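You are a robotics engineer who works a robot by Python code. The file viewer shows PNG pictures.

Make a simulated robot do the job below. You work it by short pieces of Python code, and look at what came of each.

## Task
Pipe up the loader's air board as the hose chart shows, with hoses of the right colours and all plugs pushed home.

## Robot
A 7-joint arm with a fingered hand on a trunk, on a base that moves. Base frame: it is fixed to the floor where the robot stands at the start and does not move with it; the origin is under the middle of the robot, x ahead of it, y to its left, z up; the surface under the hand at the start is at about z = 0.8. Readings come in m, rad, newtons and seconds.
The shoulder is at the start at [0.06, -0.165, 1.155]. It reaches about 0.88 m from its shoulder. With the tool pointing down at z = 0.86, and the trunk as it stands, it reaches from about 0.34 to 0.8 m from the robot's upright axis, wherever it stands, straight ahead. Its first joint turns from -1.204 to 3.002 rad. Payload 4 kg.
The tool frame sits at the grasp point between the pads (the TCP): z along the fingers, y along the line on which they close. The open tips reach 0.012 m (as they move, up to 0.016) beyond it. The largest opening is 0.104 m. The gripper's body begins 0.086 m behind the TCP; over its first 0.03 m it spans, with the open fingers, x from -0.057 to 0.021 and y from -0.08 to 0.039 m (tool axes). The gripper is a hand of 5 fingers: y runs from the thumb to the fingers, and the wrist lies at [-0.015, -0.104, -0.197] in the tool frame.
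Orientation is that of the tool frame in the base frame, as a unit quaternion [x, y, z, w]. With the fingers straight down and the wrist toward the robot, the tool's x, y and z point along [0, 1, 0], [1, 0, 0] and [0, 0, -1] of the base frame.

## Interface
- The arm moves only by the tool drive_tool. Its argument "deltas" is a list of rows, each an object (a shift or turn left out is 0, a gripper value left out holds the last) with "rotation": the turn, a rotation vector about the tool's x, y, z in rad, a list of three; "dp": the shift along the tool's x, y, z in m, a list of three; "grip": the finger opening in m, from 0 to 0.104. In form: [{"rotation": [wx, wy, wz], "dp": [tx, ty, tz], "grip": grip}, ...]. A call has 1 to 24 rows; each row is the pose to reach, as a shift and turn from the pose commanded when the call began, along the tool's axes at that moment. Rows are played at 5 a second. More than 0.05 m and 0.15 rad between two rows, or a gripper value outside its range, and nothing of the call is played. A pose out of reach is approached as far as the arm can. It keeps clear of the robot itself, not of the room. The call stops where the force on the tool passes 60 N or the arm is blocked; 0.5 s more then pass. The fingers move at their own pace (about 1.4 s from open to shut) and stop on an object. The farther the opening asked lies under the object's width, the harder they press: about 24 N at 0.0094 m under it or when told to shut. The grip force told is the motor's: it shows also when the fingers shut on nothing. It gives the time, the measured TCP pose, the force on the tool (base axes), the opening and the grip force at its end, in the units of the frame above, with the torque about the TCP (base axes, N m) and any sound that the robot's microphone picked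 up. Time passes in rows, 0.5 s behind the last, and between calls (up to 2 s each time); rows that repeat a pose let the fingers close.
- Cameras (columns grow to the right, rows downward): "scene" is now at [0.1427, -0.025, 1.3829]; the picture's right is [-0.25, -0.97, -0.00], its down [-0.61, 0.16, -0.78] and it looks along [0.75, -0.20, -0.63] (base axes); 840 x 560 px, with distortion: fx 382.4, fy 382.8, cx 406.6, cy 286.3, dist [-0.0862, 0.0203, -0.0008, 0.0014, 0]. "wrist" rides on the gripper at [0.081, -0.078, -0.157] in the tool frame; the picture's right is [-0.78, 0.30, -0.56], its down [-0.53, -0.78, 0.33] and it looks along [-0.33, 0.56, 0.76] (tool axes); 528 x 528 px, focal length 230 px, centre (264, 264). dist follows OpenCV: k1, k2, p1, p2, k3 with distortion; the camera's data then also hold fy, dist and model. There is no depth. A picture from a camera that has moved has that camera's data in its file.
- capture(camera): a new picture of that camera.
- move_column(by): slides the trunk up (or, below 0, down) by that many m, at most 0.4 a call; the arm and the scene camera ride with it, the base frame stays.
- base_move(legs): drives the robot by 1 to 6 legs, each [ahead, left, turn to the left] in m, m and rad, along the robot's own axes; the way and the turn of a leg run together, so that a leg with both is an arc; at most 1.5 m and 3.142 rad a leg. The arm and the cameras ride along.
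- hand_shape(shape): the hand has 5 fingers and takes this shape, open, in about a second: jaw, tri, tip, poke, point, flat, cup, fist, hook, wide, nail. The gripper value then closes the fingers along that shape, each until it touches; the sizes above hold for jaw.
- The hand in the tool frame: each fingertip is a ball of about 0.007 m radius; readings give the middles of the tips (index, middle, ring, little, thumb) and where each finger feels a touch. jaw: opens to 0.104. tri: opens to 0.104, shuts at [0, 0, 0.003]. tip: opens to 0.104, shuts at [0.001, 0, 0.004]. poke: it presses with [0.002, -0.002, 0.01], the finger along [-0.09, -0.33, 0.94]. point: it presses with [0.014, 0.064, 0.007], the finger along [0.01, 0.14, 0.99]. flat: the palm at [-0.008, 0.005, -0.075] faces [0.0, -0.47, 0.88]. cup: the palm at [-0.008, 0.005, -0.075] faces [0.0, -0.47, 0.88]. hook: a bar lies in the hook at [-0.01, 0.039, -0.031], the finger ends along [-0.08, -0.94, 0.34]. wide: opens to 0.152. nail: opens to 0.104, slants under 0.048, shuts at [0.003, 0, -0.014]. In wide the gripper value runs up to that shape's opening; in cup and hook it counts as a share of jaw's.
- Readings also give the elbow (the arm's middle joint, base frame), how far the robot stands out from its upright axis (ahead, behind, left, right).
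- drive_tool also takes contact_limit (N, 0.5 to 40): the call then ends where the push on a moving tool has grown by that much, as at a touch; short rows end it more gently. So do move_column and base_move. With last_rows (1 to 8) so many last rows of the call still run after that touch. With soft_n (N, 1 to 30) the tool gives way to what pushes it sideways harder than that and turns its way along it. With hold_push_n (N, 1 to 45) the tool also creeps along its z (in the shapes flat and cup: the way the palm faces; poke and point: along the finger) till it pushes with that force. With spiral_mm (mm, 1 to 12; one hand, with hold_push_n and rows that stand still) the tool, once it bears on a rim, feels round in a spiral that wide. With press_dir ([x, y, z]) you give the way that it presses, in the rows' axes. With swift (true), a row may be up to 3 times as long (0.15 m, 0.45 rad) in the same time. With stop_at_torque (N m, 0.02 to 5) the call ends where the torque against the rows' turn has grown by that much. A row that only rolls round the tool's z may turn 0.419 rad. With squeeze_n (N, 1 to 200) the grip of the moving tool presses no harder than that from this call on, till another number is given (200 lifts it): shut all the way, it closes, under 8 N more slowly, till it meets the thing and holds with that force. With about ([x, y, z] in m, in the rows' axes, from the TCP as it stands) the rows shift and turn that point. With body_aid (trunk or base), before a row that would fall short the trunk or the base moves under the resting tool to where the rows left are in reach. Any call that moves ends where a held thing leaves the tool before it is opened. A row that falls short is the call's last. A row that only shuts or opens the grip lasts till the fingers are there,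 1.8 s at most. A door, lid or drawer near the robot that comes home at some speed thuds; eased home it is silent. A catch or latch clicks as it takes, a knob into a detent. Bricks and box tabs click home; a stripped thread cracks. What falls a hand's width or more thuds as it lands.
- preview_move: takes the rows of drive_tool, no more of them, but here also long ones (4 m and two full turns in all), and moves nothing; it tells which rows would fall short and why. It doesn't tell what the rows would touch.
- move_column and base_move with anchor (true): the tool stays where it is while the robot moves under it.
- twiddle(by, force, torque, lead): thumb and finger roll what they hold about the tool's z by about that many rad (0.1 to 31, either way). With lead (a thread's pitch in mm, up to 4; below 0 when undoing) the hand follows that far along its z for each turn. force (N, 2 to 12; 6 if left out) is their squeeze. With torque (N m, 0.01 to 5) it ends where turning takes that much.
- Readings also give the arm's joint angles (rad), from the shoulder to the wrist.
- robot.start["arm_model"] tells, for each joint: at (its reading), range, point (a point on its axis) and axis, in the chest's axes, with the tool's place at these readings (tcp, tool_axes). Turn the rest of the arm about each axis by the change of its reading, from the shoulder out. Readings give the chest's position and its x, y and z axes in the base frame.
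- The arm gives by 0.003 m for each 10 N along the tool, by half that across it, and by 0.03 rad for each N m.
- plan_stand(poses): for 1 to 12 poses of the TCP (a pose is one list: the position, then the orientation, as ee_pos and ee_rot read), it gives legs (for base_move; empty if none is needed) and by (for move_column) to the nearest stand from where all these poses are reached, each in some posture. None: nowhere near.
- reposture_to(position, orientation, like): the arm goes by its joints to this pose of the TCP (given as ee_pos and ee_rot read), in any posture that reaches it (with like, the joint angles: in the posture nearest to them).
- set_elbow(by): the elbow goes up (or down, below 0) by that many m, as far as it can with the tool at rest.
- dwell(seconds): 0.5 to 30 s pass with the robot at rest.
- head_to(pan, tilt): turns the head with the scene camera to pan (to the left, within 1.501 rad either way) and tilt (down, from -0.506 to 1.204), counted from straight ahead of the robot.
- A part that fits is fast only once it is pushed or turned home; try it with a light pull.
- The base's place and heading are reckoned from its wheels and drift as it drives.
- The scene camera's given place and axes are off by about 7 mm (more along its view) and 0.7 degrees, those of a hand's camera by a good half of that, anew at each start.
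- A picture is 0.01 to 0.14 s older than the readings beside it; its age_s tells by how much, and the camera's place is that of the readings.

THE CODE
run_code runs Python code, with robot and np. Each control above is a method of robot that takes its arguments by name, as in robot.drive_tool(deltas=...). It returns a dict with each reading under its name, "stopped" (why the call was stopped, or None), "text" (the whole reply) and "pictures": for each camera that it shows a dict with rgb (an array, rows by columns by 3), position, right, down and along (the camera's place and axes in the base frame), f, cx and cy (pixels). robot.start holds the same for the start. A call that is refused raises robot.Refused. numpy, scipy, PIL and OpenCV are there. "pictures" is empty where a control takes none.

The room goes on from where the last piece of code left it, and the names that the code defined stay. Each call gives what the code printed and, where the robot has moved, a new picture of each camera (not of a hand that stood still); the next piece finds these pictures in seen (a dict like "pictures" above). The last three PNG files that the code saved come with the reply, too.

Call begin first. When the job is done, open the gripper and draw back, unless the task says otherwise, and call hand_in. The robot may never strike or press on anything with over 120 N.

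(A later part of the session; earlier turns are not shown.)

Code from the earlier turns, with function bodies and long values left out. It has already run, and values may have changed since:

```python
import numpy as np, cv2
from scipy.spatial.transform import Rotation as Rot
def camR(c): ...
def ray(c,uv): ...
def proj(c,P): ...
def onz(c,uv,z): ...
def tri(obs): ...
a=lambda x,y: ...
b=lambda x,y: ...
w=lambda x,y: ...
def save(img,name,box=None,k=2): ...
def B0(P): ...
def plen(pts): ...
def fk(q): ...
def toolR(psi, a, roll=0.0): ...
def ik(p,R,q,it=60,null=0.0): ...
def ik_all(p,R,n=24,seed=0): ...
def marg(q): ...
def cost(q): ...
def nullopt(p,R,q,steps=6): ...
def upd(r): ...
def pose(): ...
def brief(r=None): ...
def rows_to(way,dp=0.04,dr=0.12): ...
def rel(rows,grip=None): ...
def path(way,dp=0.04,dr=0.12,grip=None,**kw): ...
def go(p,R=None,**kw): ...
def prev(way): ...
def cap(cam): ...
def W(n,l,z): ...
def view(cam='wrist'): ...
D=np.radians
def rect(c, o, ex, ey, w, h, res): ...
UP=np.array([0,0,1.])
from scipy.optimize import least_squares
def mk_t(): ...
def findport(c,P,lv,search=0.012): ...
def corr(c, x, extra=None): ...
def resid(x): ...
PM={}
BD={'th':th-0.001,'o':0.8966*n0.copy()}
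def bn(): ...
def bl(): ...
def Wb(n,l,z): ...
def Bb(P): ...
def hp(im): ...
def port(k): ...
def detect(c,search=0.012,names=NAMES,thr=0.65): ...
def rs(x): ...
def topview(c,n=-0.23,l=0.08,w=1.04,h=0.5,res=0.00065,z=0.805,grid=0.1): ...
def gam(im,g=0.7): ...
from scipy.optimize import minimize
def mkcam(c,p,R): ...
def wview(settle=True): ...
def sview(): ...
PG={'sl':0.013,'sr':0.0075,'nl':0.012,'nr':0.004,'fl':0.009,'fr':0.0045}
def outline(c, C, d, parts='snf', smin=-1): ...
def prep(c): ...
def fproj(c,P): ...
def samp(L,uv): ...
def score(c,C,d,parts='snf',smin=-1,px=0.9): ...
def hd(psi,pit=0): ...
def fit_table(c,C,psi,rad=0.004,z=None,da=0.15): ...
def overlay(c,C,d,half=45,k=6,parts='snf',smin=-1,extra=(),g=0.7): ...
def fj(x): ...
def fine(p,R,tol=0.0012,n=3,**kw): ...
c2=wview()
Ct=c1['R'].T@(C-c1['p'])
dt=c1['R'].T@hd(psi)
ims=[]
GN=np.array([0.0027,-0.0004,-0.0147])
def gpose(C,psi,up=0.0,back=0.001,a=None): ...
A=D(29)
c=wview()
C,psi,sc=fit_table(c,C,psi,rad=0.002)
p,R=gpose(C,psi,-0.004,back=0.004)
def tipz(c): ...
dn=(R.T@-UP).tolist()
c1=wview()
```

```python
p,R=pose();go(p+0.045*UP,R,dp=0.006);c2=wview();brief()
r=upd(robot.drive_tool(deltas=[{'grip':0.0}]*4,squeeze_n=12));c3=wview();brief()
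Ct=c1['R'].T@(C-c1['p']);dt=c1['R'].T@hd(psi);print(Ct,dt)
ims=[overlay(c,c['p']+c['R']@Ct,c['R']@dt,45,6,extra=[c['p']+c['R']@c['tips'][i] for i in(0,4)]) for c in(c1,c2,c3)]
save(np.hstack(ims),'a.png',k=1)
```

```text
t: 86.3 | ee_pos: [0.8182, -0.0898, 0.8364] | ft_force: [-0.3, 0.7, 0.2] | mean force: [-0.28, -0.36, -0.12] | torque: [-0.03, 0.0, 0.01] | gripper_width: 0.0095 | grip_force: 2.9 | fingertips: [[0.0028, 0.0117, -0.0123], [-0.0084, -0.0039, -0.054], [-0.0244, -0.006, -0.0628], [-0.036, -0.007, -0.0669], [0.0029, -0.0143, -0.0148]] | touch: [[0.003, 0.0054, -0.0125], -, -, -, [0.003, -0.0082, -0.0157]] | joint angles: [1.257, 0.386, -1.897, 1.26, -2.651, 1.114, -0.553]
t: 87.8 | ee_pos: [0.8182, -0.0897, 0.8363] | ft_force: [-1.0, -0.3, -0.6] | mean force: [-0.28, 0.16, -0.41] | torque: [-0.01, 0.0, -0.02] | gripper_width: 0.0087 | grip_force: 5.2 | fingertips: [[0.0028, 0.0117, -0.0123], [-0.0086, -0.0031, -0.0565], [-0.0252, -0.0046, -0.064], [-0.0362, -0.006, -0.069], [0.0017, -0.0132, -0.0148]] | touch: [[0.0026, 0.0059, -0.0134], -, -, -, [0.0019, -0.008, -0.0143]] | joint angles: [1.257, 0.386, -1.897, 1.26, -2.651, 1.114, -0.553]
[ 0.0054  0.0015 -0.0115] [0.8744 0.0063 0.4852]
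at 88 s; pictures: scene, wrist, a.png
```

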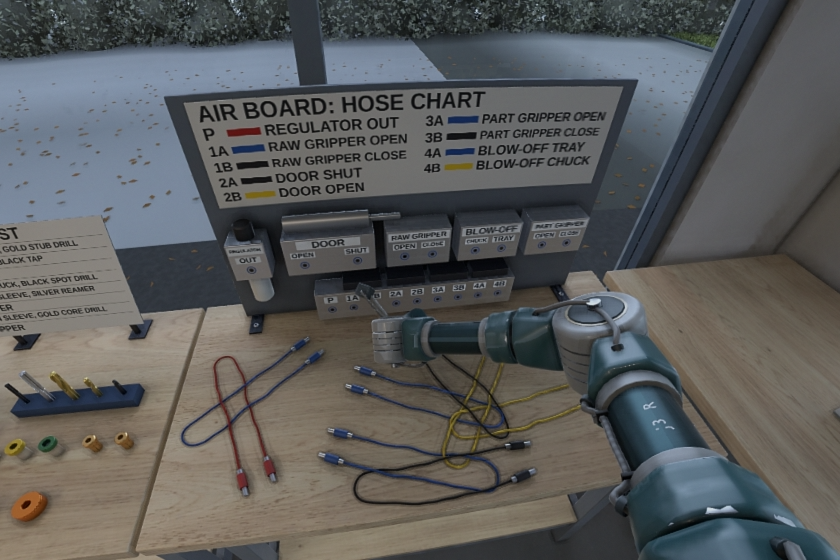

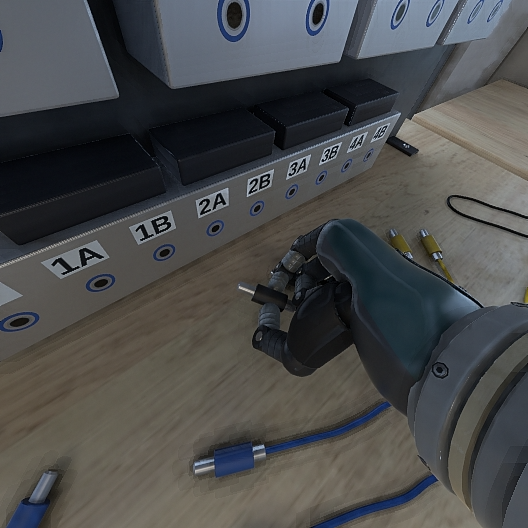

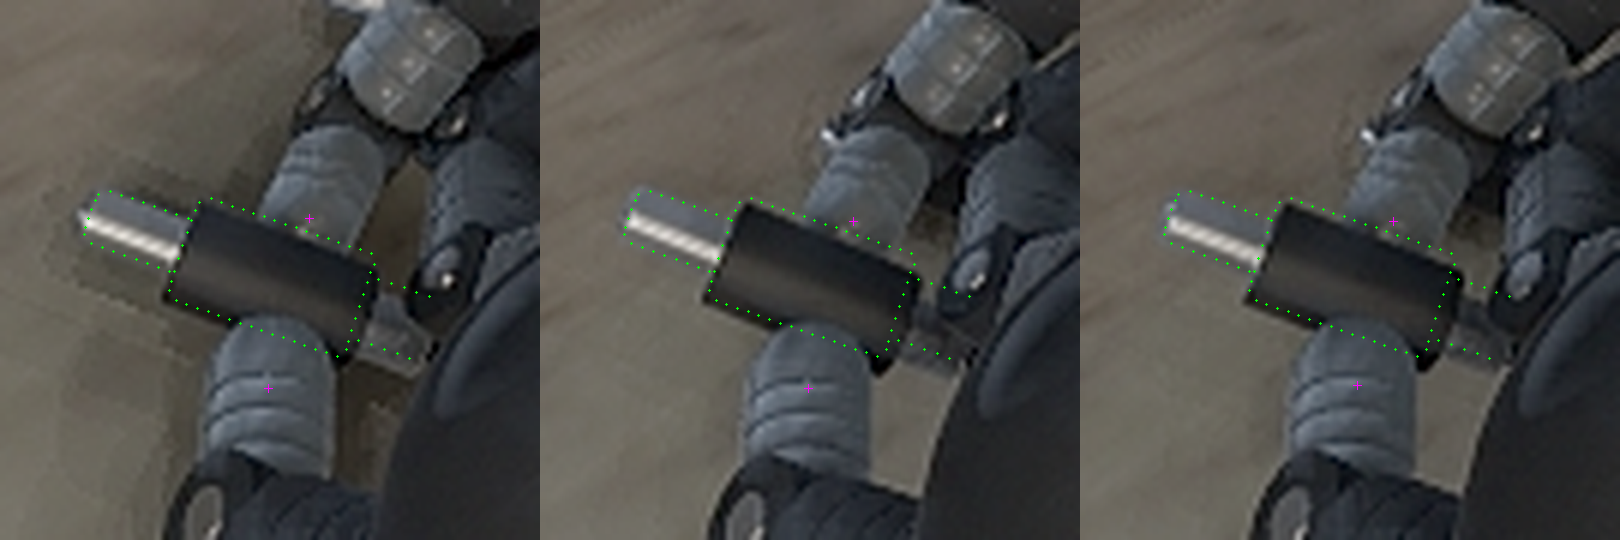

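```python
r=upd(robot.drive_tool(deltas=[{'grip':0.0}]*6,squeeze_n=20));brief()
c4=wview()
way=[(Wb(-0.15,0.13,0.90),toolR(BD['th']+D(45),A)),(Wb(-0.28,0.15,1.0),toolR(BD['th']+D(90),A,roll=D(25)))]
path(way);brief()
c5=wview();s5=sview()
ims=[overlay(c,c['p']+c['R']@Ct,c['R']@dt,45,6,extra=[c['p']+c['R']@c['tips'][i] for i in(0,4)]) for c in(c4,c5)]
ims.append(overlay(s5,s5['p']+s5['R']@Ct,s5['R']@dt,30,9))
save(np.hstack(ims),'a.png',k=1)
```

```text
t: 89.1 | ee_pos: [0.8182, -0.0897, 0.8363] | ft_force: [-0.1, 0.5, -0.1] | mean force: [-0.2, 0.1, -0.39] | torque: [0.01, -0.01, -0.01] | gripper_width: 0.0079 | grip_force: 9.6 | fingertips: [[0.0029, 0.0096, -0.0134], [-0.0089, -0.0021, -0.0582], [-0.0247, -0.0046, -0.0647], [-0.0366, -0.0049, -0.0695], [0.0026, -0.0132, -0.0152]] | touch: [[0.0025, 0.007, -0.0141], -, -, -, [0.0035, -0.0085, -0.0149]] | joint angles: [1.257, 0.386, -1.897, 1.26, -2.651, 1.114, -0.553]
t: 92.3 | ee_pos: [0.6338, -0.0188, 1.0019] | ft_force: [0.0, 0.2, -1.3] | torque: [0.06, 0.01, 0.01] | gripper_width: 0.0071 | grip_force: 8.7 | fingertips: [[0.0029, 0.0096, -0.0134], [-0.0089, -0.0021, -0.0582], [-0.0247, -0.0046, -0.0647], [-0.0366, -0.0049, -0.0695], [0.0025, -0.0133, -0.0154]] | touch: [[0.0026, 0.0058, -0.0134], -, -, -, [0.003, -0.0077, -0.0159]] | joint angles: [1.676, 0.897, -1.95, 1.909, -1.618, 0.794, -1.862]
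at 94 s; pictures: scene, wrist, a.png
```

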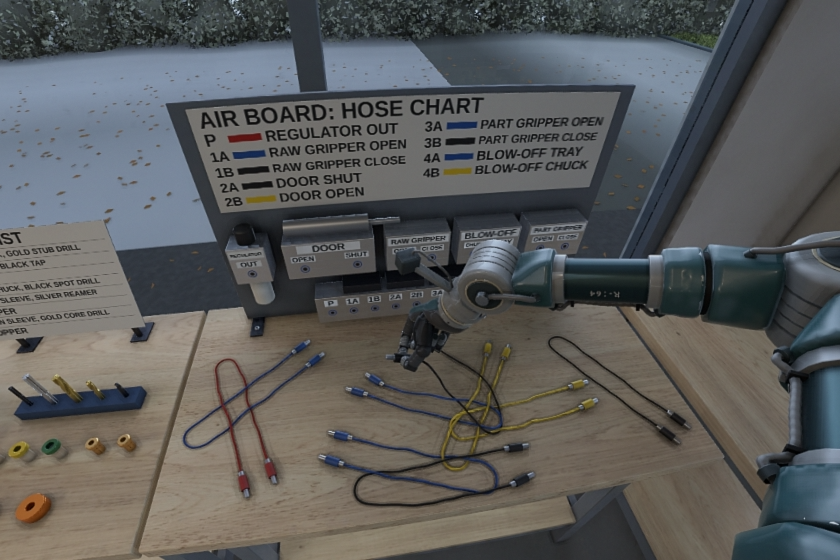

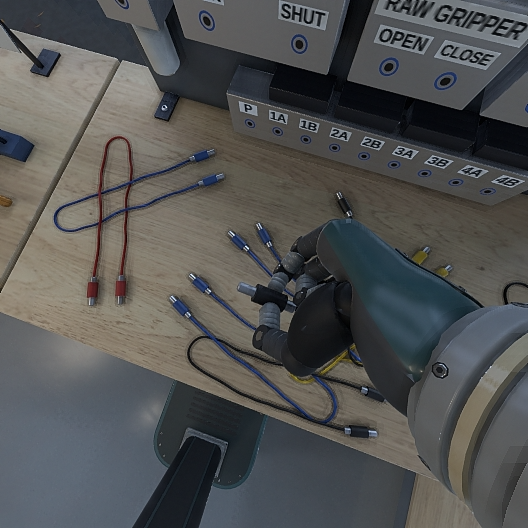

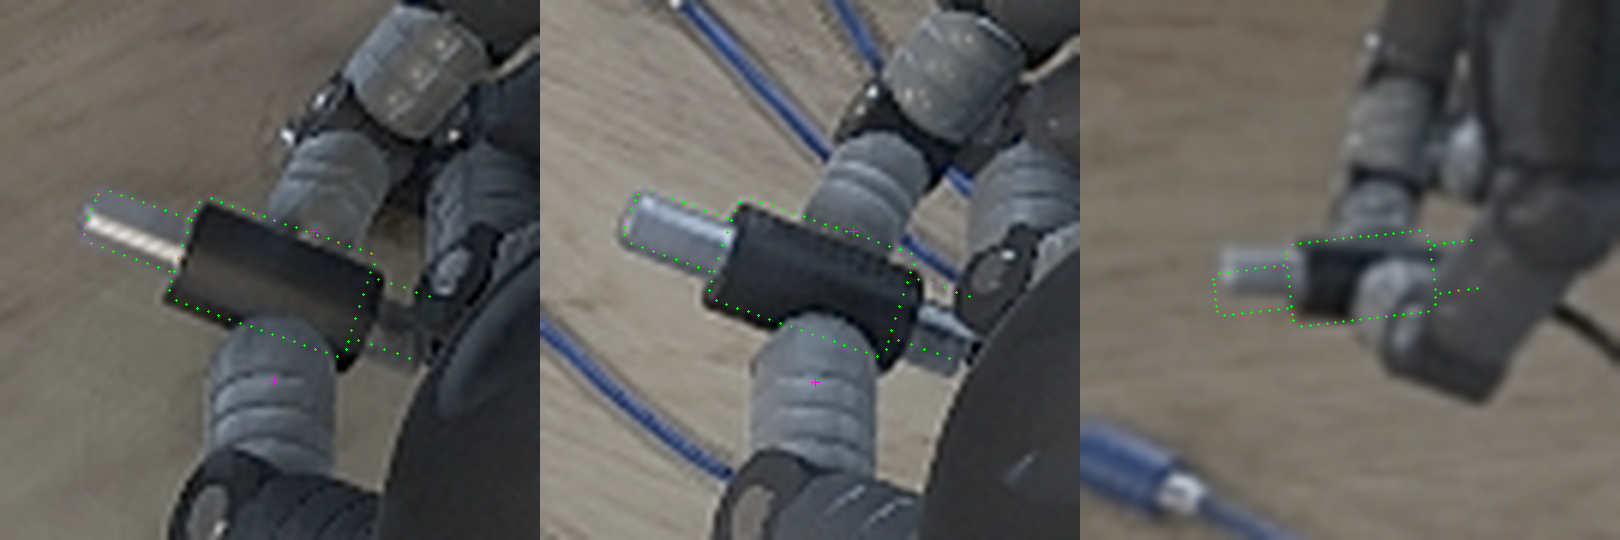

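```python
def tdir(a,yaw): # plug direction in tool frame; a = effective tilt, yaw>0 toward +y (fingers)
    return np.array([np.cos(a)*np.cos(yaw),np.sin(yaw),np.sin(a)*np.cos(yaw)])
def fit_hand(cw,cs=None,C0=None,a0=None,yaw0=0.0,pri=(0.003,0.003,0.0015,0.2,0.1),ws=1.0):
    def un(x):
        a=a0+x[3]*0.05;d=tdir(a,yaw0+x[4]*0.05);return C0+x[:3]*1e-3,d,a,yaw0+x[4]*0.05
    def f(x,px):
        Ct,d,_,_=un(x)
        s_=score(cw,cw['p']+cw['R']@Ct,cw['R']@d,'sn',px=px)
        if cs is not None:
            off=camR(cs)@np.array([x[5],x[6],0])*1e-3
            s_+=ws*score(cs,cs['p']+cs['R']@Ct+off,cs['R']@d,'sn',smin=0.0,px=px*0.9)
            s_-=0.1*(x[5]**2+x[6]**2)
        return -s_+0.1*np.sum((np.r_[x[:3]*1e-3,x[3:5]*0.05]/np.array(pri))**2)
    n=7 if cs is not None else 5;best=None;rng=np.random.default_rng(0)
    for k in range(5):
        x0=rng.normal(0,1.0,n)*(k>0)
        for px in(1.5,0.9):
            o=minimize(f,x0,args=(px,),method='Nelder-Mead',options={'initial_simplex':np.vstack([x0,x0+0.8*np.eye(n)]),'xatol':0.03,'fatol':0.002,'maxfev':500});x0=o.x
        if best is None or o.fun<best.fun:best=o
    Ct,d,a,yaw=un(best.x)
    return Ct,d,a,yaw,best
Ch,dh,ah,yh,o=fit_hand(c5,s5,np.array([0.0062,-0.001,-0.0125]),D(20))
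print(Ch,np.degrees([ah,yh]),o.x,o.fun)
off=camR(s5)@np.array([o.x[5],o.x[6],0])*1e-3
save(np.hstack([overlay(c5,c5['p']+c5['R']@Ch,c5['R']@dh,35,8,'sn'),overlay(s5,s5['p']+s5['R']@Ch+off,s5['R']@dh,20,14,'sn',0)]),'a.png',k=1)
for c in(c1,c2,c3,c4,c5):
    q=fit_hand(c,None,Ch,D(25),yh,pri=(0.003,0.003,0.001,0.5,0.02));print(q[0],np.degrees(q[2:4]),q[4].fun)
```

```text
[ 0.005  -0.0007 -0.0126] [19.6612 -2.4069] [-1.2259  0.2824 -0.1495 -0.1183 -0.8402 -0.0736  0.1114] -15.052511258602799
[ 0.0062 -0.0005 -0.0129] [18.189  -2.5709] -6.507582429096777
[ 0.0057 -0.0007 -0.0127] [17.2229 -1.9125] -7.19886906888597
[ 0.0055 -0.0005 -0.0129] [19.5127 -2.1565] -7.049823164963238
[ 0.0056 -0.0006 -0.0129] [18.0716 -2.129 ] -7.129882739334264
[ 0.0052 -0.0008 -0.0128] [21.0135 -2.3099] -8.56438941970886
at 94 s; pictures: a.png
```

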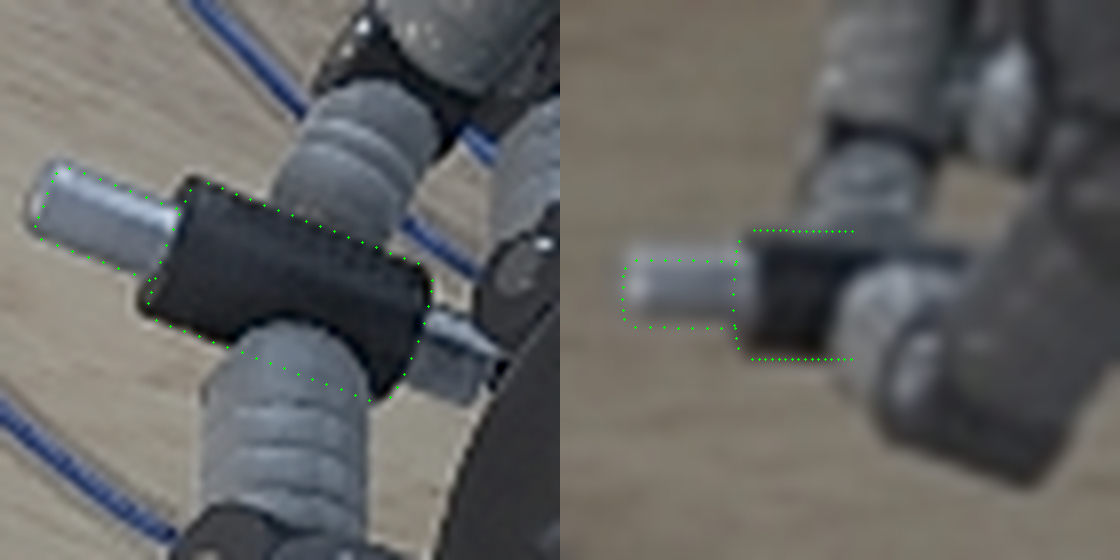

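```python
PG.update(sl=0.0125,sr=0.0073,nl=0.013,nr=0.0039);ZP=0.807
GN=np.array([0.0028,-0.001,-0.0143])
def ppose(P,psi,a,roll=0.0):
    R=toolR(psi,a,roll);return P-R@GN,R
psi=BD['th']+D(15);P=Wb(-0.11,0.135,0.807)
path([ppose(P+0.08*UP,psi,D(25)),ppose(P+0.012*UP,psi,D(22))]);brief()
p,R=ppose(P-0.004*UP,psi,D(22));go(p,R,dp=0.0015,contact_limit=2.0);brief()
c1=wview()
def pivot(da,push=3,n=6,**kw):
    p,R=pose();dn=(R.T@-UP)
    rows=[{'rotation':[0,da*(i+1)/n,0]} for i in range(n)]+[{'rotation':[0,da,0]}]
    return upd(robot.drive_tool(deltas=rows,about=GN.tolist(),hold_push_n=push,press_dir=dn.tolist(),**kw))
print(Rot.from_matrix(toolR(0,0.1).T@toolR(0,0.3)).as_rotvec())
```

```text
t: 99.1 | ee_pos: [0.7955, -0.0789, 0.8044] | ft_force: [0.2, 0.2, -0.4] | torque: [-0.04, 0.04, -0.03] | gripper_width: 0.0066 | grip_force: 8.8 | fingertips: [[0.0084, 0.0087, -0.0137], [-0.0089, -0.0021, -0.0582], [-0.0247, -0.0046, -0.0647], [-0.0366, -0.0049, -0.0695], [0.0027, -0.0131, -0.0159]] | touch: [[0.0072, 0.0053, -0.0142], -, -, -, [0.003, -0.0092, -0.0149]] | joint angles: [1.255, 0.185, -1.997, 1.047, -2.372, 1.299, -0.417]
STOPPED: stopped in row 10: the force on the tool changed by as much as was asked; the commanded pose now lies on the row's line, as far along as the tool got
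t: 101.7 | ee_pos: [0.7979, -0.0796, 0.7946] | ft_force: [0.9, -0.1, 1.5] | torque: [-0.01, 0.04, 0.0] | gripper_width: 0.0065 | grip_force: 11.0 | fingertips: [[0.0036, 0.0098, -0.0127], [-0.0089, -0.0021, -0.0582], [-0.0247, -0.0046, -0.0647], [-0.0366, -0.0049, -0.0695], [0.0048, -0.0149, -0.0147]] | touch: [[0.0038, 0.0055, -0.0128], -, -, -, [0.0041, -0.0076, -0.0147]] | joint angles: [1.232, 0.164, -2.002, 0.995, -2.375, 1.272, -0.435] | stopped in row 10: the force on the tool changed by as much as was asked; the commanded pose now lies on the row's line, as far along as the tool got
[0.  0.2 0. ]
at 102 s; pictures: scene, wrist
```

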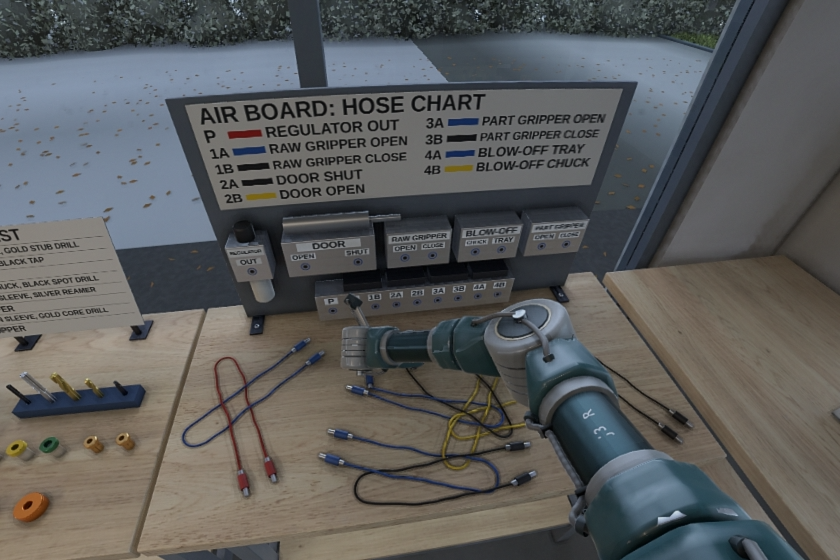

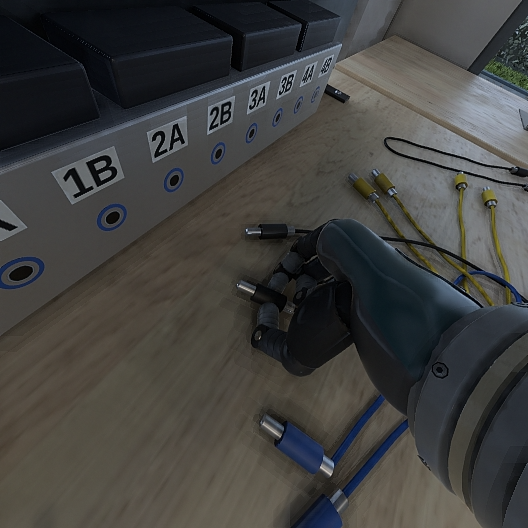

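```python
r=pivot(D(15),push=4);brief()
c2=wview()
p,R=pose();go(p+0.04*UP,R,dp=0.008);c3=wview();brief()
ims=[]
for c in(c1,c2,c3):
    q=fit_hand(c,None,Ch,D(27),D(-2),pri=(0.003,0.003,0.001,0.5,0.02));print(q[0],np.degrees(q[2:4]),q[4].fun, np.degrees(np.arcsin(c['R'][2,0])))
    ims.append(overlay(c,c['p']+c['R']@q[0],c['R']@q[1],40,6,'sn'))
save(np.hstack(ims),'a.png',k=1)
```

```text
t: 103.8 | ee_pos: [0.8008, -0.0785, 0.7958] | ft_force: [-0.5, 1.0, 6.3] | torque: [-0.11, 0.36, -0.06] | gripper_width: 0.0072 | grip_force: 19.7 | fingertips: [[0.0048, 0.0089, -0.0139], [-0.0089, -0.0021, -0.0582], [-0.0247, -0.0046, -0.0647], [-0.0375, -0.0045, -0.0703], [0.0035, -0.013, -0.0161]] | touch: [[0.0033, 0.006, -0.0144], -, [-0.034, 0.0176, -0.0305], [-0.0482, 0.0098, -0.0399], [0.0028, -0.0084, -0.0149]] | joint angles: [1.204, 0.213, -2.056, 1.115, -2.63, 1.248, -0.101]
t: 106.6 | ee_pos: [0.8036, -0.0788, 0.8347] | ft_force: [0.0, 1.1, 0.2] | mean force: [0.1, -0.06, -0.24] | torque: [0.01, -0.04, 0.01] | gripper_width: 0.0076 | grip_force: 8.7 | fingertips: [[0.0043, 0.0108, -0.0132], [-0.0077, -0.0019, -0.0595], [-0.0247, -0.0046, -0.0647], [-0.0371, -0.005, -0.0697], [0.0031, -0.0125, -0.0146]] | touch: [[0.0036, 0.0058, -0.0142], -, -, -, [0.0029, -0.008, -0.0154]] | joint angles: [1.279, 0.262, -2.039, 1.241, -2.606, 1.312, -0.113]
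[ 0.0051 -0.0001 -0.0114] [17.8216 -0.3738] -6.403634157922335 22.044747622004998
[ 0.0053 -0.0004 -0.0124] [20.1027 -1.5217] -6.779379278934582 36.56676225043484
[ 0.0052 -0.0003 -0.0121] [21.0746 -1.1387] -7.496455054467418 36.949979716274804
at 107 s; pictures: scene, wrist, a.png
```

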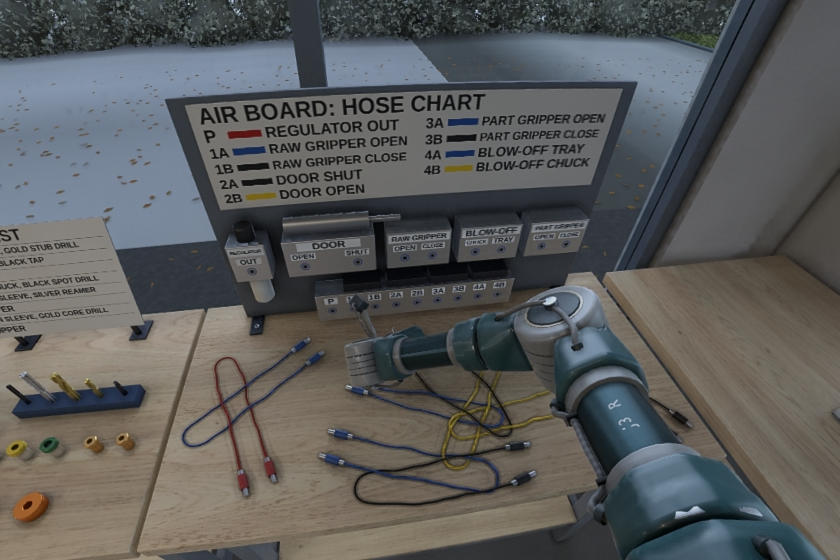

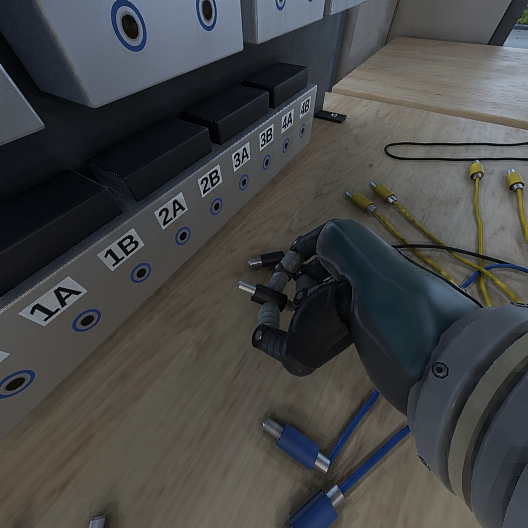

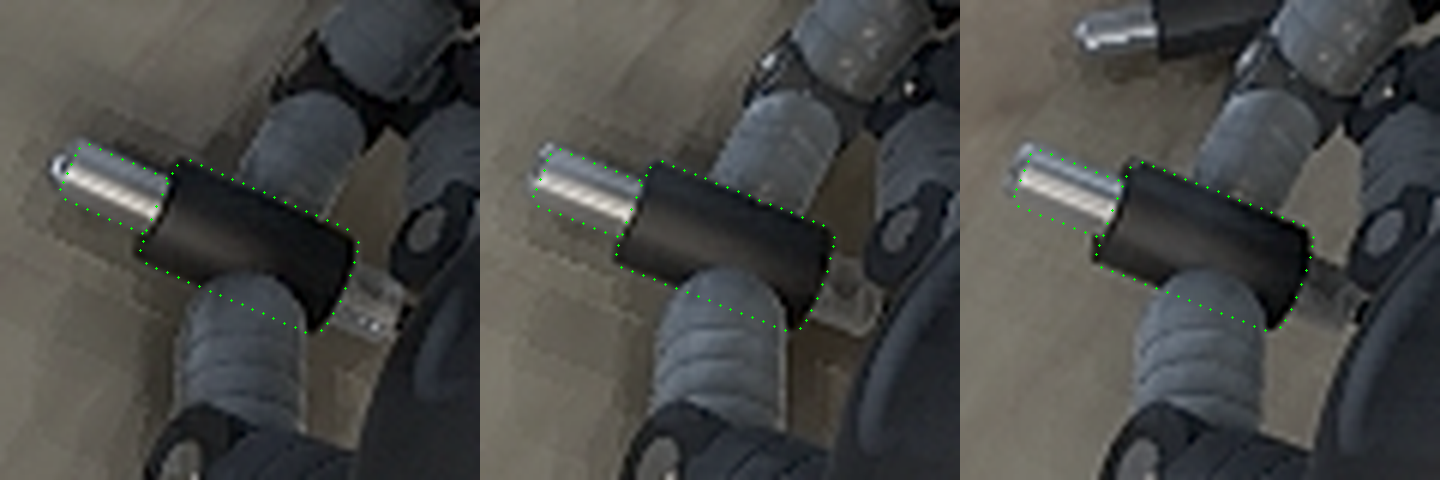

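```python
psi=BD['th']+D(15);P=Wb(-0.10,0.14,0.807)
go(*ppose(P+0.012*UP,psi,D(21)))
p,R=ppose(P-0.004*UP,psi,D(21));go(p,R,dp=0.0015,contact_limit=2.0);brief()
upd(robot.drive_tool(deltas=[{'grip':0.024}]*2));c=wview()
p,R=pose();C=p+R@Ch;C[2]=ZP
go(p+0.04*UP,R)
upd(robot.hand_shape(shape='tip'));upd(robot.drive_tool(deltas=[{'grip':0.027}]))
GT=np.array([0.0006,-0.0006,0.0034]);A=D(36)
def gpose(C,psi,up=0.0,back=0.001,a=None,roll=0.0):
    R=toolR(psi,A if a is None else a,roll);return C-back*hd(psi)+up*UP-R@GT,R
go(*gpose(C,psi,0.02));c=wview()
C,psi,sc=fit_table(c,C,psi,rad=0.004);print(Bb(C),np.degrees(psi-BD['th']),sc)
go(*gpose(C,psi,0.009));c=wview()
C,psi,sc=fit_table(c,C,psi,rad=0.002);print(Bb(C),np.degrees(psi-BD['th']),sc)
p,R=gpose(C,psi,-0.004);go(p,R,dp=0.0015,contact_limit=2.5);brief()
dn=(R.T@-UP).tolist()
r=upd(robot.drive_tool(deltas=[{}]*5,hold_push_n=4,press_dir=dn));brief()
c0=wview(False);print(tipz(c0))
r=upd(robot.drive_tool(deltas=[{'grip':0.0}]*8,hold_push_n=4,press_dir=dn,squeeze_n=5));brief()
c1=wview();print(tipz(c1));brief()
save(np.hstack([overlay(c,C,hd(psi),45,6,extra=[c['p']+c['R']@c['tips'][i] for i in(0,4)]) for c in(c0,c1)]),'a.png',k=1)
```

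```text
STOPPED: stopped in row 11: the force on the tool changed by as much as was asked; the commanded pose now lies on the row's line, as far along as the tool got
t: 110.4 | ee_pos: [0.8086, -0.0779, 0.7923] | ft_force: [-0.8, 0.5, -0.5] | torque: [-0.03, -0.02, 0.01] | gripper_width: 0.0075 | grip_force: 12.4 | fingertips: [[0.0049, 0.009, -0.0138], [-0.0076, -0.0022, -0.0581], [-0.0247, -0.0046, -0.0647], [-0.0371, -0.005, -0.0697], [0.0031, -0.0125, -0.0146]] | touch: [[0.0045, 0.006, -0.0141], -, -, -, [0.0025, -0.0079, -0.0149]] | joint angles: [1.227, 0.129, -1.998, 0.923, -2.349, 1.257, -0.482] | stopped in row 11: the force on the tool changed by as much as was asked; the commanded pose now lies on the row's line, as far along as the tool got
[-0.0966  0.1412  0.807 ] 21.496630041672486 6.551827907562256
[-0.097   0.1397  0.807 ] 21.129361582022394 6.764456272125244
STOPPED: stopped in row 7: the force on the tool changed by as much as was asked; the commanded pose now lies on the row's line, as far along as the tool got
t: 121.9 | ee_pos: [0.8052, -0.0781, 0.8126] | ft_force: [0.3, -0.6, 0.6] | torque: [-0.03, -0.01, 0.0] | gripper_width: 0.0269 | grip_force: 0.1 | fingertips: [[0.0002, 0.0196, 0.0037], [-0.0081, -0.0043, -0.0473], [-0.0253, -0.0071, -0.0552], [-0.036, -0.0087, -0.0607], [0.001, -0.0208, 0.0031]] | joint angles: [1.258, 0.274, -2.073, 1.216, -2.653, 1.19, -0.152] | stopped in row 7: the force on the tool changed by as much as was asked; the commanded pose now lies on the row's line, as far along as the tool got
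t: 123.4 | ee_pos: [0.8056, -0.078, 0.8125] | ft_force: [0.1, -0.5, 4.5] | mean force: [-1.2, -0.41, 3.99] | torque: [0.03, 0.0, 0.01] | gripper_width: 0.0256 | grip_force: 0.0 | fingertips: [[0.0002, 0.0196, 0.0037], [-0.0081, -0.0043, -0.0473], [-0.0253, -0.0071, -0.0552], [-0.036, -0.0087, -0.0607], [0.001, -0.0208, 0.0031]] | touch: [[-0.0046, 0.0207, 0.0109], -, -, -, [-0.0047, -0.0229, 0.0124]] | joint angles: [1.257, 0.272, -2.072, 1.21, -2.655, 1.187, -0.152]
[0.8088 0.8101]
t: 125.3 | ee_pos: [0.8059, -0.0782, 0.8126] | ft_force: [0.3, 0.6, 3.6] | mean force: [-0.3, 0.65, 3.57] | torque: [0.06, -0.02, 0.0] | gripper_width: 0.008 | grip_force: 4.9 | fingertips: [[0.001, 0.0106, 0.0042], [-0.0082, -0.0036, -0.0564], [-0.0247, -0.0075, -0.063], [-0.036, -0.0071, -0.0682], [0.0021, -0.014, 0.002]] | touch: [[-0.0004, 0.0073, 0.0061], -, -, -, [-0.0008, -0.0114, 0.0065]] | joint angles: [1.255, 0.272, -2.072, 1.21, -2.656, 1.185, -0.15]
[0.8087 0.8113]
t: 125.8 | ee_pos: [0.8059, -0.0782, 0.8126] | ft_force: [0.5, 1.3, 3.9] | mean force: [-0.18, 1.26, 4.55] | torque: [0.03, -0.03, 0.01] | gripper_width: 0.008 | grip_force: 4.9 | fingertips: [[0.001, 0.0106, 0.0042], [-0.008, -0.0023, -0.0576], [-0.025, -0.0054, -0.0636], [-0.0375, -0.0065, -0.0684], [0.0021, -0.014, 0.002]] | touch: [[0.0008, 0.0066, 0.0055], -, -, -, [-0.0009, -0.0108, 0.007]] | joint angles: [1.255, 0.272, -2.072, 1.21, -2.656, 1.185, -0.15]
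at 126 s; pictures: scene, wrist, a.png
```

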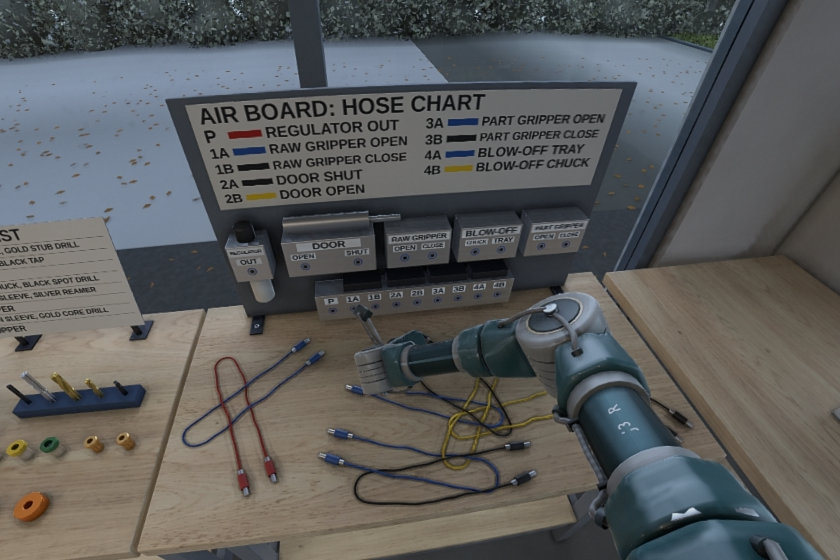

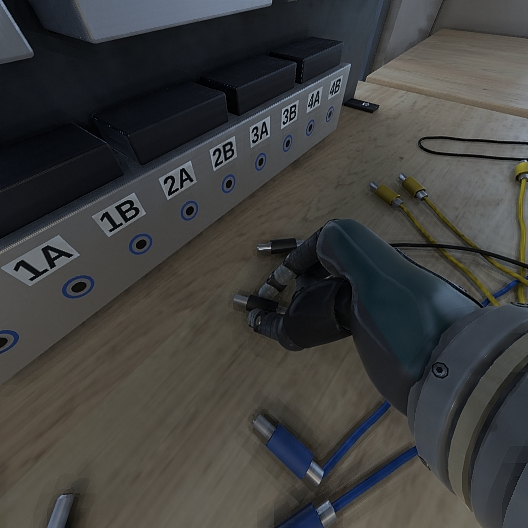

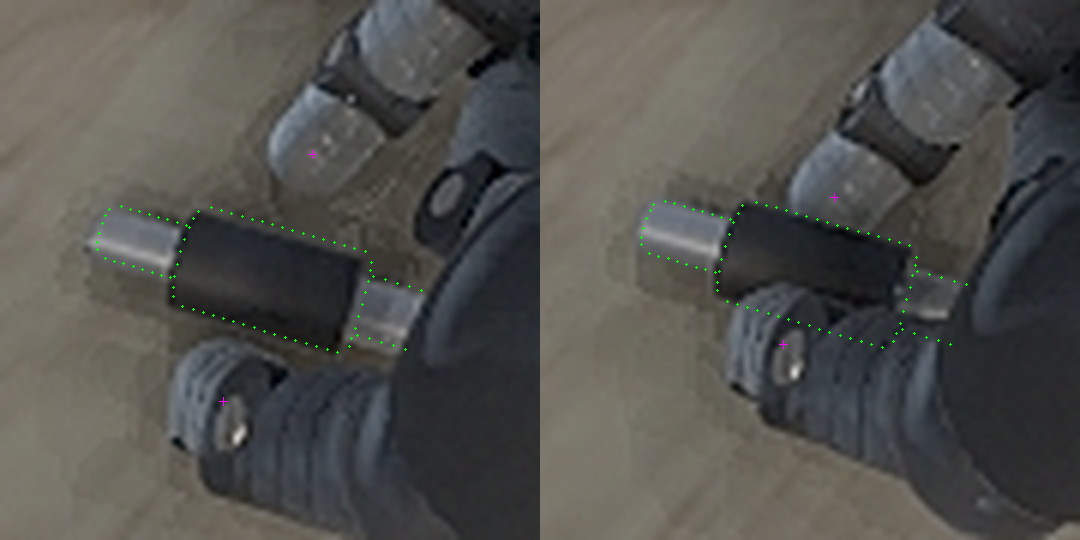

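```python
Ct=c1['R'].T@(C-c1['p']);dt=c1['R'].T@hd(psi);print(Ct,dt)
p,R=pose();go(p+0.02*UP,R,dp=0.005);c2=wview();brief()
r=upd(robot.drive_tool(deltas=[{'grip':0.0}]*5,squeeze_n=10));c3=wview();brief()
ims=[overlay(c,c['p']+c['R']@Ct,c['R']@dt,45,6,extra=[c['p']+c['R']@c['tips'][i] for i in(0,4)]) for c in(c1,c2,c3)]
save(np.hstack(ims),'a.png',k=1)
```

```text
[-0.0009 -0.0009  0.005 ] [0.8064 0.0057 0.5914]
t: 128.3 | ee_pos: [0.8052, -0.0789, 0.8291] | ft_force: [-0.2, 0.0, 0.2] | mean force: [0.14, 0.24, 0.07] | torque: [-0.01, 0.01, 0.01] | gripper_width: 0.0085 | grip_force: 2.7 | fingertips: [[0.0005, 0.0124, 0.0051], [-0.0079, -0.003, -0.0536], [-0.025, -0.0057, -0.061], [-0.0365, -0.0069, -0.0667], [0.0009, -0.0125, 0.0034]] | touch: [[0.0012, 0.0072, 0.004], -, -, -, [0.0007, -0.007, 0.0033]] | joint angles: [1.29, 0.295, -2.065, 1.267, -2.641, 1.218, -0.162]
t: 129.9 | ee_pos: [0.8052, -0.079, 0.8291] | ft_force: [-0.8, -0.2, 0.2] | mean force: [0.03, -0.04, -0.24] | torque: [-0.01, -0.03, 0.0] | gripper_width: 0.0088 | grip_force: 4.5 | fingertips: [[0.0005, 0.011, 0.0033], [-0.008, -0.0034, -0.0562], [-0.025, -0.0069, -0.0628], [-0.0368, -0.0067, -0.068], [0.0022, -0.0135, 0.0026]] | touch: [[0.0015, 0.0063, 0.0043], -, -, -, [0.0016, -0.0078, 0.0029]] | joint angles: [1.29, 0.295, -2.065, 1.267, -2.641, 1.218, -0.162]
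at 130 s; pictures: scene, wrist, a.png
```

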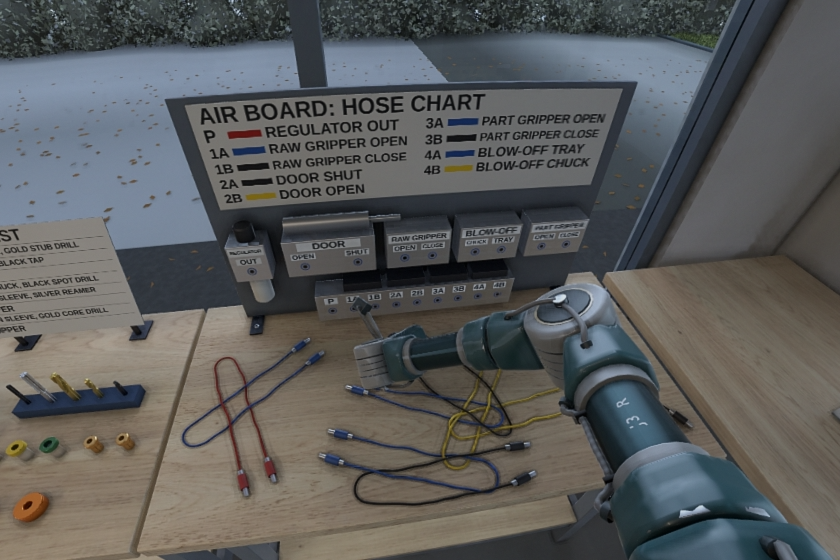

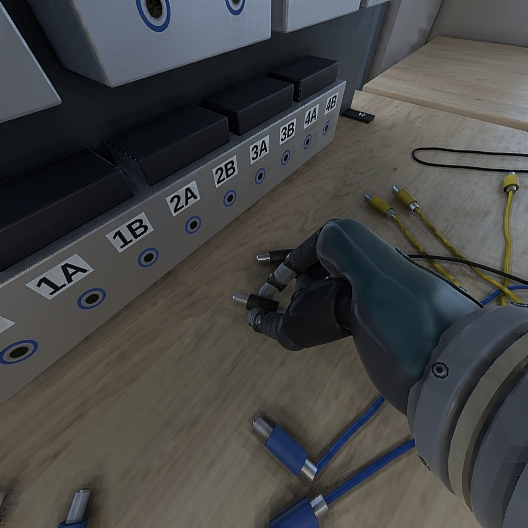

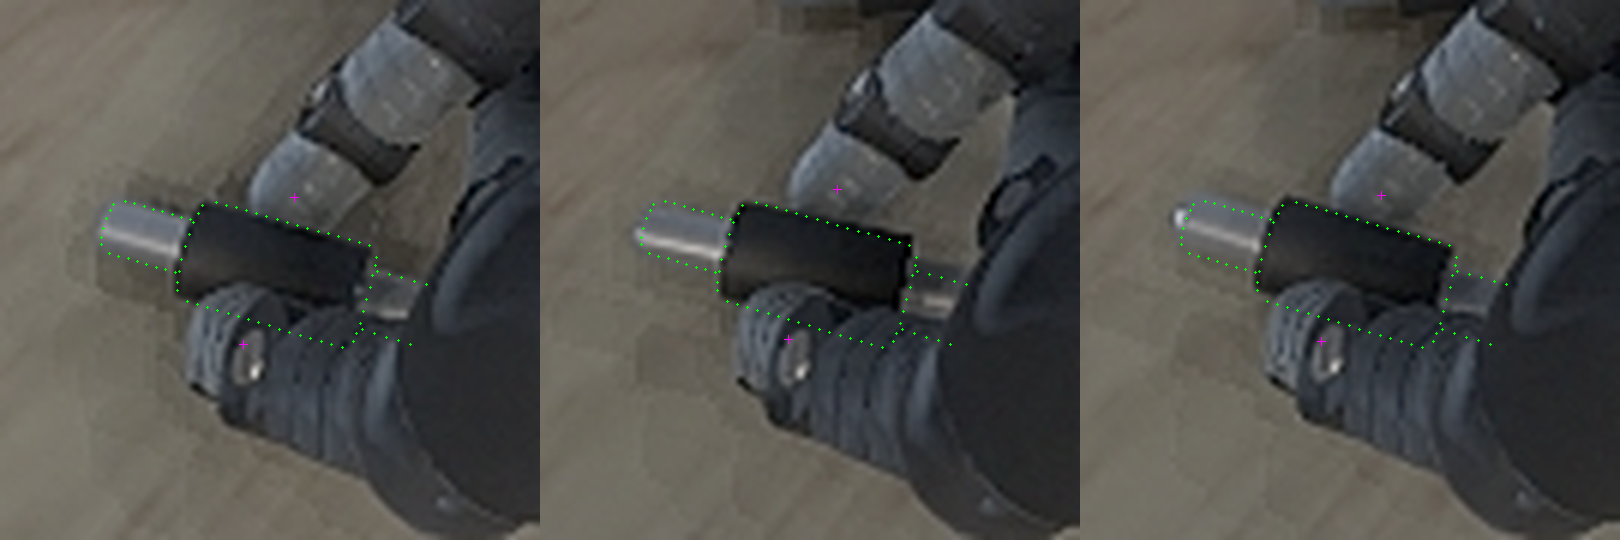

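```python
r=upd(robot.drive_tool(deltas=[{'grip':0.0}]*6,squeeze_n=20));brief();c4=wview()
def ppose(P,psi,a=None,roll=0.0):
    R=toolR(psi,A if a is None else a,roll);return P-R@GT,R
path([ppose(Wb(-0.13,0.14,0.88),BD['th']+D(45)),ppose(Wb(-0.2,0.16,0.89),BD['th']+D(90),roll=D(15))],dr=0.08);brief()
c5=wview();s5=sview()
Ch,dh,ah,yh,o=fit_hand(c5,s5,np.array([0.001,-0.0007,0.004]),D(36))
print(Ch,np.degrees([ah,yh]),o.x,o.fun)
off=camR(s5)@np.array([o.x[5],o.x[6],0])*1e-3
save(np.hstack([overlay(c4,c4['p']+c4['R']@Ch,c4['R']@dh,35,8,'sn'),overlay(c5,c5['p']+c5['R']@Ch,c5['R']@dh,35,8,'sn'),overlay(s5,s5['p']+s5['R']@Ch+off,s5['R']@dh,20,14,'sn',0)]),'a.png',k=1)
```

```text
t: 131.2 | ee_pos: [0.8052, -0.079, 0.8291] | ft_force: [-0.4, 0.5, -0.6] | mean force: [-0.02, -0.12, -0.18] | torque: [-0.01, -0.01, 0.0] | gripper_width: 0.0094 | grip_force: 8.9 | fingertips: [[0.0007, 0.0105, 0.0045], [-0.0076, -0.002, -0.0583], [-0.0243, -0.0049, -0.065], [-0.0372, -0.0055, -0.0701], [0.0022, -0.0135, 0.0026]] | touch: [[0.0007, 0.0056, 0.0036], -, -, -, [0.0016, -0.0072, 0.0029]] | joint angles: [1.29, 0.295, -2.065, 1.267, -2.641, 1.218, -0.162]
t: 135.7 | ee_pos: [0.7142, -0.034, 0.8949] | ft_force: [-0.1, -0.3, 0.6] | torque: [-0.01, -0.01, -0.03] | gripper_width: 0.0067 | grip_force: 9.5 | fingertips: [[0.0009, 0.0111, 0.0033], [-0.0082, -0.0013, -0.0587], [-0.0248, -0.0035, -0.065], [-0.0372, -0.0055, -0.0701], [0.0008, -0.0135, 0.0026]] | touch: [[0.0007, 0.0061, 0.0041], -, -, -, [0.0014, -0.007, 0.0034]] | joint angles: [1.693, 0.607, -2.426, 1.583, -1.758, 0.119, -1.662]
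[-0.0005 -0.0007  0.0048] [35.8111 -2.135 ] [-1.5194 -0.0487  0.7604 -0.066  -0.7453  0.8353  0.7398] -13.203655699841008
at 136 s; pictures: scene, wrist, a.png
```

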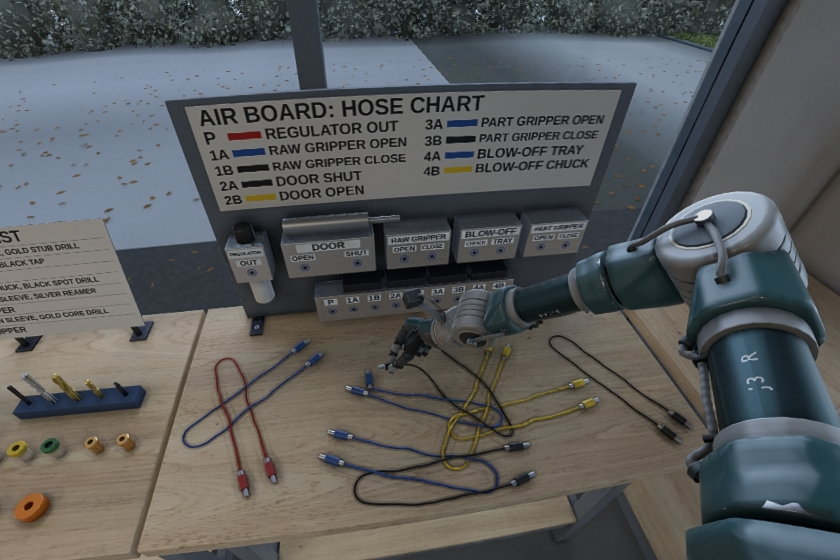

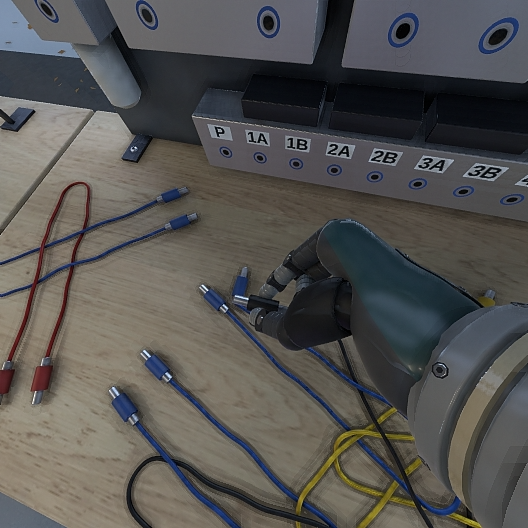

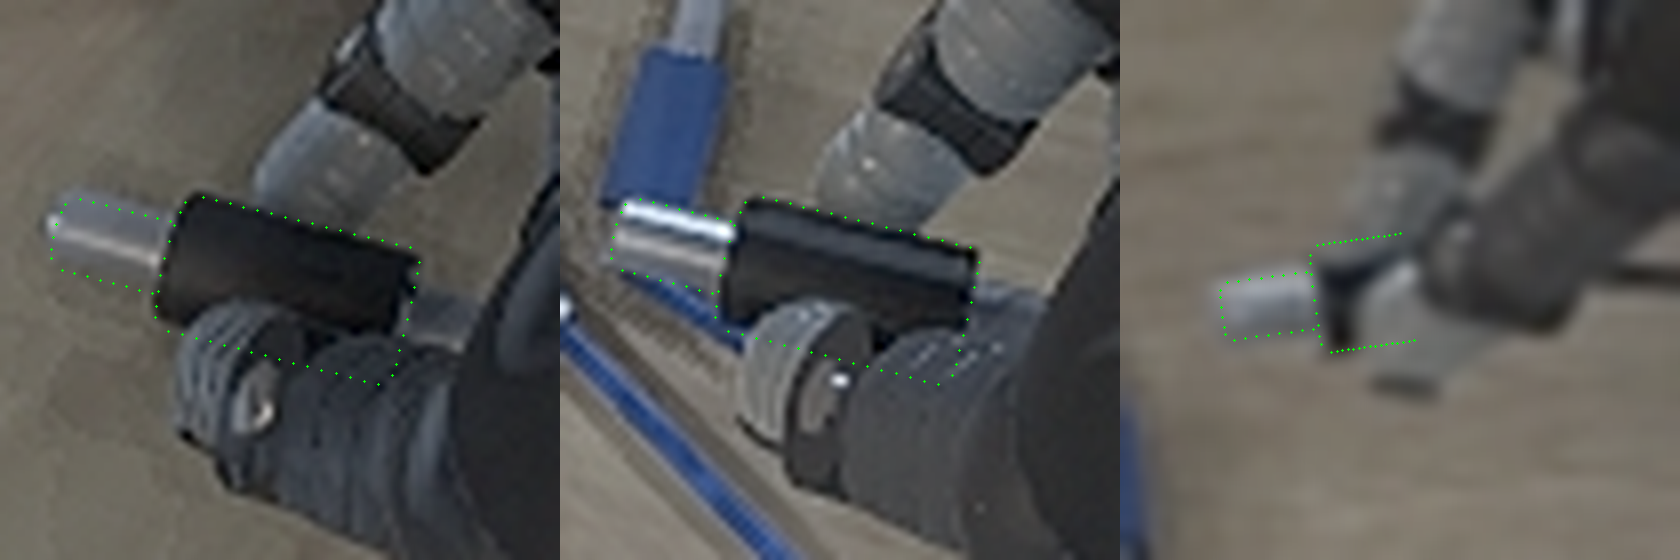

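```python
def pnp(c,search=0.005,verbose=True):
    o=detect(c,search,thr=0.7)
    if len(o)<2:
        if verbose:print('pnp: too few ports');
        return c
    Pk=np.array([port(k) for k,_ in o]);U=np.array([u for _,u in o])
    def mk(x): return mkcam(c,c['p']+x[:3],Rot.from_rotvec(x[3:]).as_matrix()@c['R'])
    f=lambda x:np.r_[((fproj(mk(x),Pk)-U)/0.15).ravel(),x[:3]/0.002,x[3:]/0.004]
    q=least_squares(f,np.zeros(6),loss='soft_l1',x_scale=0.001)
    if verbose:print('pnp',len(o),'dx mm',np.round(q.x[:3]*1e3,1),'dr',np.round(q.x[3:],4),'rms',round(np.sqrt(np.mean(q.fun[:-6]**2))*0.15,2))
    return mk(q.x)
HP={}
def nose_t(): return HP['C']+(PG['sl']+PG['nl'])*HP['d']
def ipose(k,gap,roll=None,off=(0,0)):
    # tool pose that holds the nose tip 'gap' before port k
    roll=HP.get('roll',0.0) if roll is None else roll
    d=HP['d'];y=np.array([0,1.,0]);y=y-d*(y@d);y/=np.linalg.norm(y)
    Rt=np.array([d,y,np.cross(d,y)]).T;Rw=np.array([bn(),-bl(),-UP]).T
    R=Rot.from_rotvec(bn()*roll).as_matrix()@Rw@Rt.T
    return port(k)-gap*bn()+off[0]*bl()+off[1]*UP-R@nose_t(),R
def hfit(c,verbose=True):
    # single view: height and pitch come from the grasp, the rest from the picture
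    a=HP['a'];f_=tdir(a,0);dn=np.array([-np.sin(a),0,np.cos(a)]);y=np.array([0,1.,0]);C0=HP['C'];y0=HP['yaw']
    def un(x):return C0+1e-3*(x[0]*f_+x[1]*y),tdir(a,y0+x[2]*0.05),y0+x[2]*0.05
    def f(x,px):
        Ct,d,_=un(x);return -score(c,c['p']+c['R']@Ct,c['R']@d,'sn',px=px)+0.02*(x[0]**2+x[1]**2+x[2]**2)
    best=None
    for x0 in([0,0,0],[1.5,0,1],[-1.5,0,-1],[0,1,-1],[0,-1,1]):
        x0=np.array(x0,float)
        for px in(1.4,0.8):
            o=minimize(f,x0,args=(px,),method='Nelder-Mead',options={'initial_simplex':np.vstack([x0,x0+0.7*np.eye(3)]),'xatol':0.03,'fatol':0.002});x0=o.x
        if best is None or o.fun<best.fun:best=o
    HP['C'],HP['d'],HP['yaw']=un(best.x)
    if verbose:print('hand: C',np.round(HP['C']*1e3,1),'yaw',round(np.degrees(HP['yaw']),1),'sc',round(-best.fun,1))
def where(c,k):
    e=Bb(c['p']+c['R']@nose_t())-PM[k];d=c['R']@HP['d']
    print(f'nose vs {k}: n,l,z mm',np.round(e*1e3,1),'yaw',round(np.degrees(d@bl()),1),'pitch',round(np.degrees(d[2]),1));return e
def servo(c,p,R,**kw):
    # c: board-corrected view; move by the difference
    p0,R0=pose();return go(p0+(p-c['p']),R@c['R'].T@R0,**kw)
def hov(c,k=None,half=42,kk=6):
    ex=[port(k)] if k else []
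    return overlay(c,c['p']+c['R']@HP['C'],c['R']@HP['d'],half,kk,'sn',extra=ex)
HP.update(C=Ch,d=dh,a=ah,yaw=yh)
k='1B'
path([ppose(Wb(-0.13,0.16,0.875),BD['th']+D(40)),ipose(k,0.035)],dr=0.08);brief()
c=pnp(wview());hfit(c);where(c,k);im1=hov(c,k)
servo(c,*ipose(k,0.012),dp=0.01);c=pnp(wview());hfit(c);where(c,k);im2=hov(c,k)
save(np.hstack([im1,im2]),'a.png',k=1);brief()
```

```text
t: 141.1 | ee_pos: [0.8508, -0.0478, 0.8527] | ft_force: [0.6, -0.2, -0.3] | torque: [-0.02, 0.03, 0.05] | gripper_width: 0.0068 | grip_force: 8.9 | fingertips: [[0.0009, 0.0111, 0.0033], [-0.0082, -0.0013, -0.0587], [-0.0248, -0.0035, -0.065], [-0.0372, -0.0055, -0.0701], [0.0008, -0.0135, 0.0026]] | touch: [[0.0009, 0.006, 0.0045], -, -, -, [-0.0001, -0.0078, 0.004]] | joint angles: [1.199, -0.052, -1.836, 0.705, -2.492, 1.436, -0.23]
pnp 9 dx mm [-0.1 -0.4  0.7] dr [0.0017 0.0021 0.0023] rms 0.12
hand: C [-0.2 -1.5  5. ] yaw -1.4 sc 5.7
nose vs 1B: n,l,z mm [-34.6   6.2   0. ] yaw -0.6 pitch -0.2
STOPPED: stopped in row 2: the held thing left the tool; the commanded pose is now the measured one
pnp 9 dx mm [-0.3 -0.6  0.2] dr [0.0005 0.0027 0.0008] rms 0.14
hand: C [ 0.  -2.9  5.1] yaw 1.2 sc 2.0
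nose vs 1B: n,l,z mm [-33.1   6.5  -0.1] yaw -3.2 pitch -0.2
t: 143.5 | ee_pos: [0.8518, -0.0483, 0.8534] | ft_force: [-0.1, -0.2, 0.6] | mean force: [-0.09, 0.35, -0.19] | torque: [-0.03, -0.01, 0.0] | gripper_width: 0.0 | grip_force: 20.3 | fingertips: [[0.0016, 0.0025, 0.0033], [-0.0091, -0.0036, -0.0501], [-0.0254, -0.0068, -0.0576], [-0.0362, -0.0078, -0.0642], [-0.0008, -0.0068, 0.0032]] | joint angles: [1.199, -0.058, -1.836, 0.695, -2.491, 1.431, -0.234]
at 144 s; pictures: scene, wrist, a.png
```

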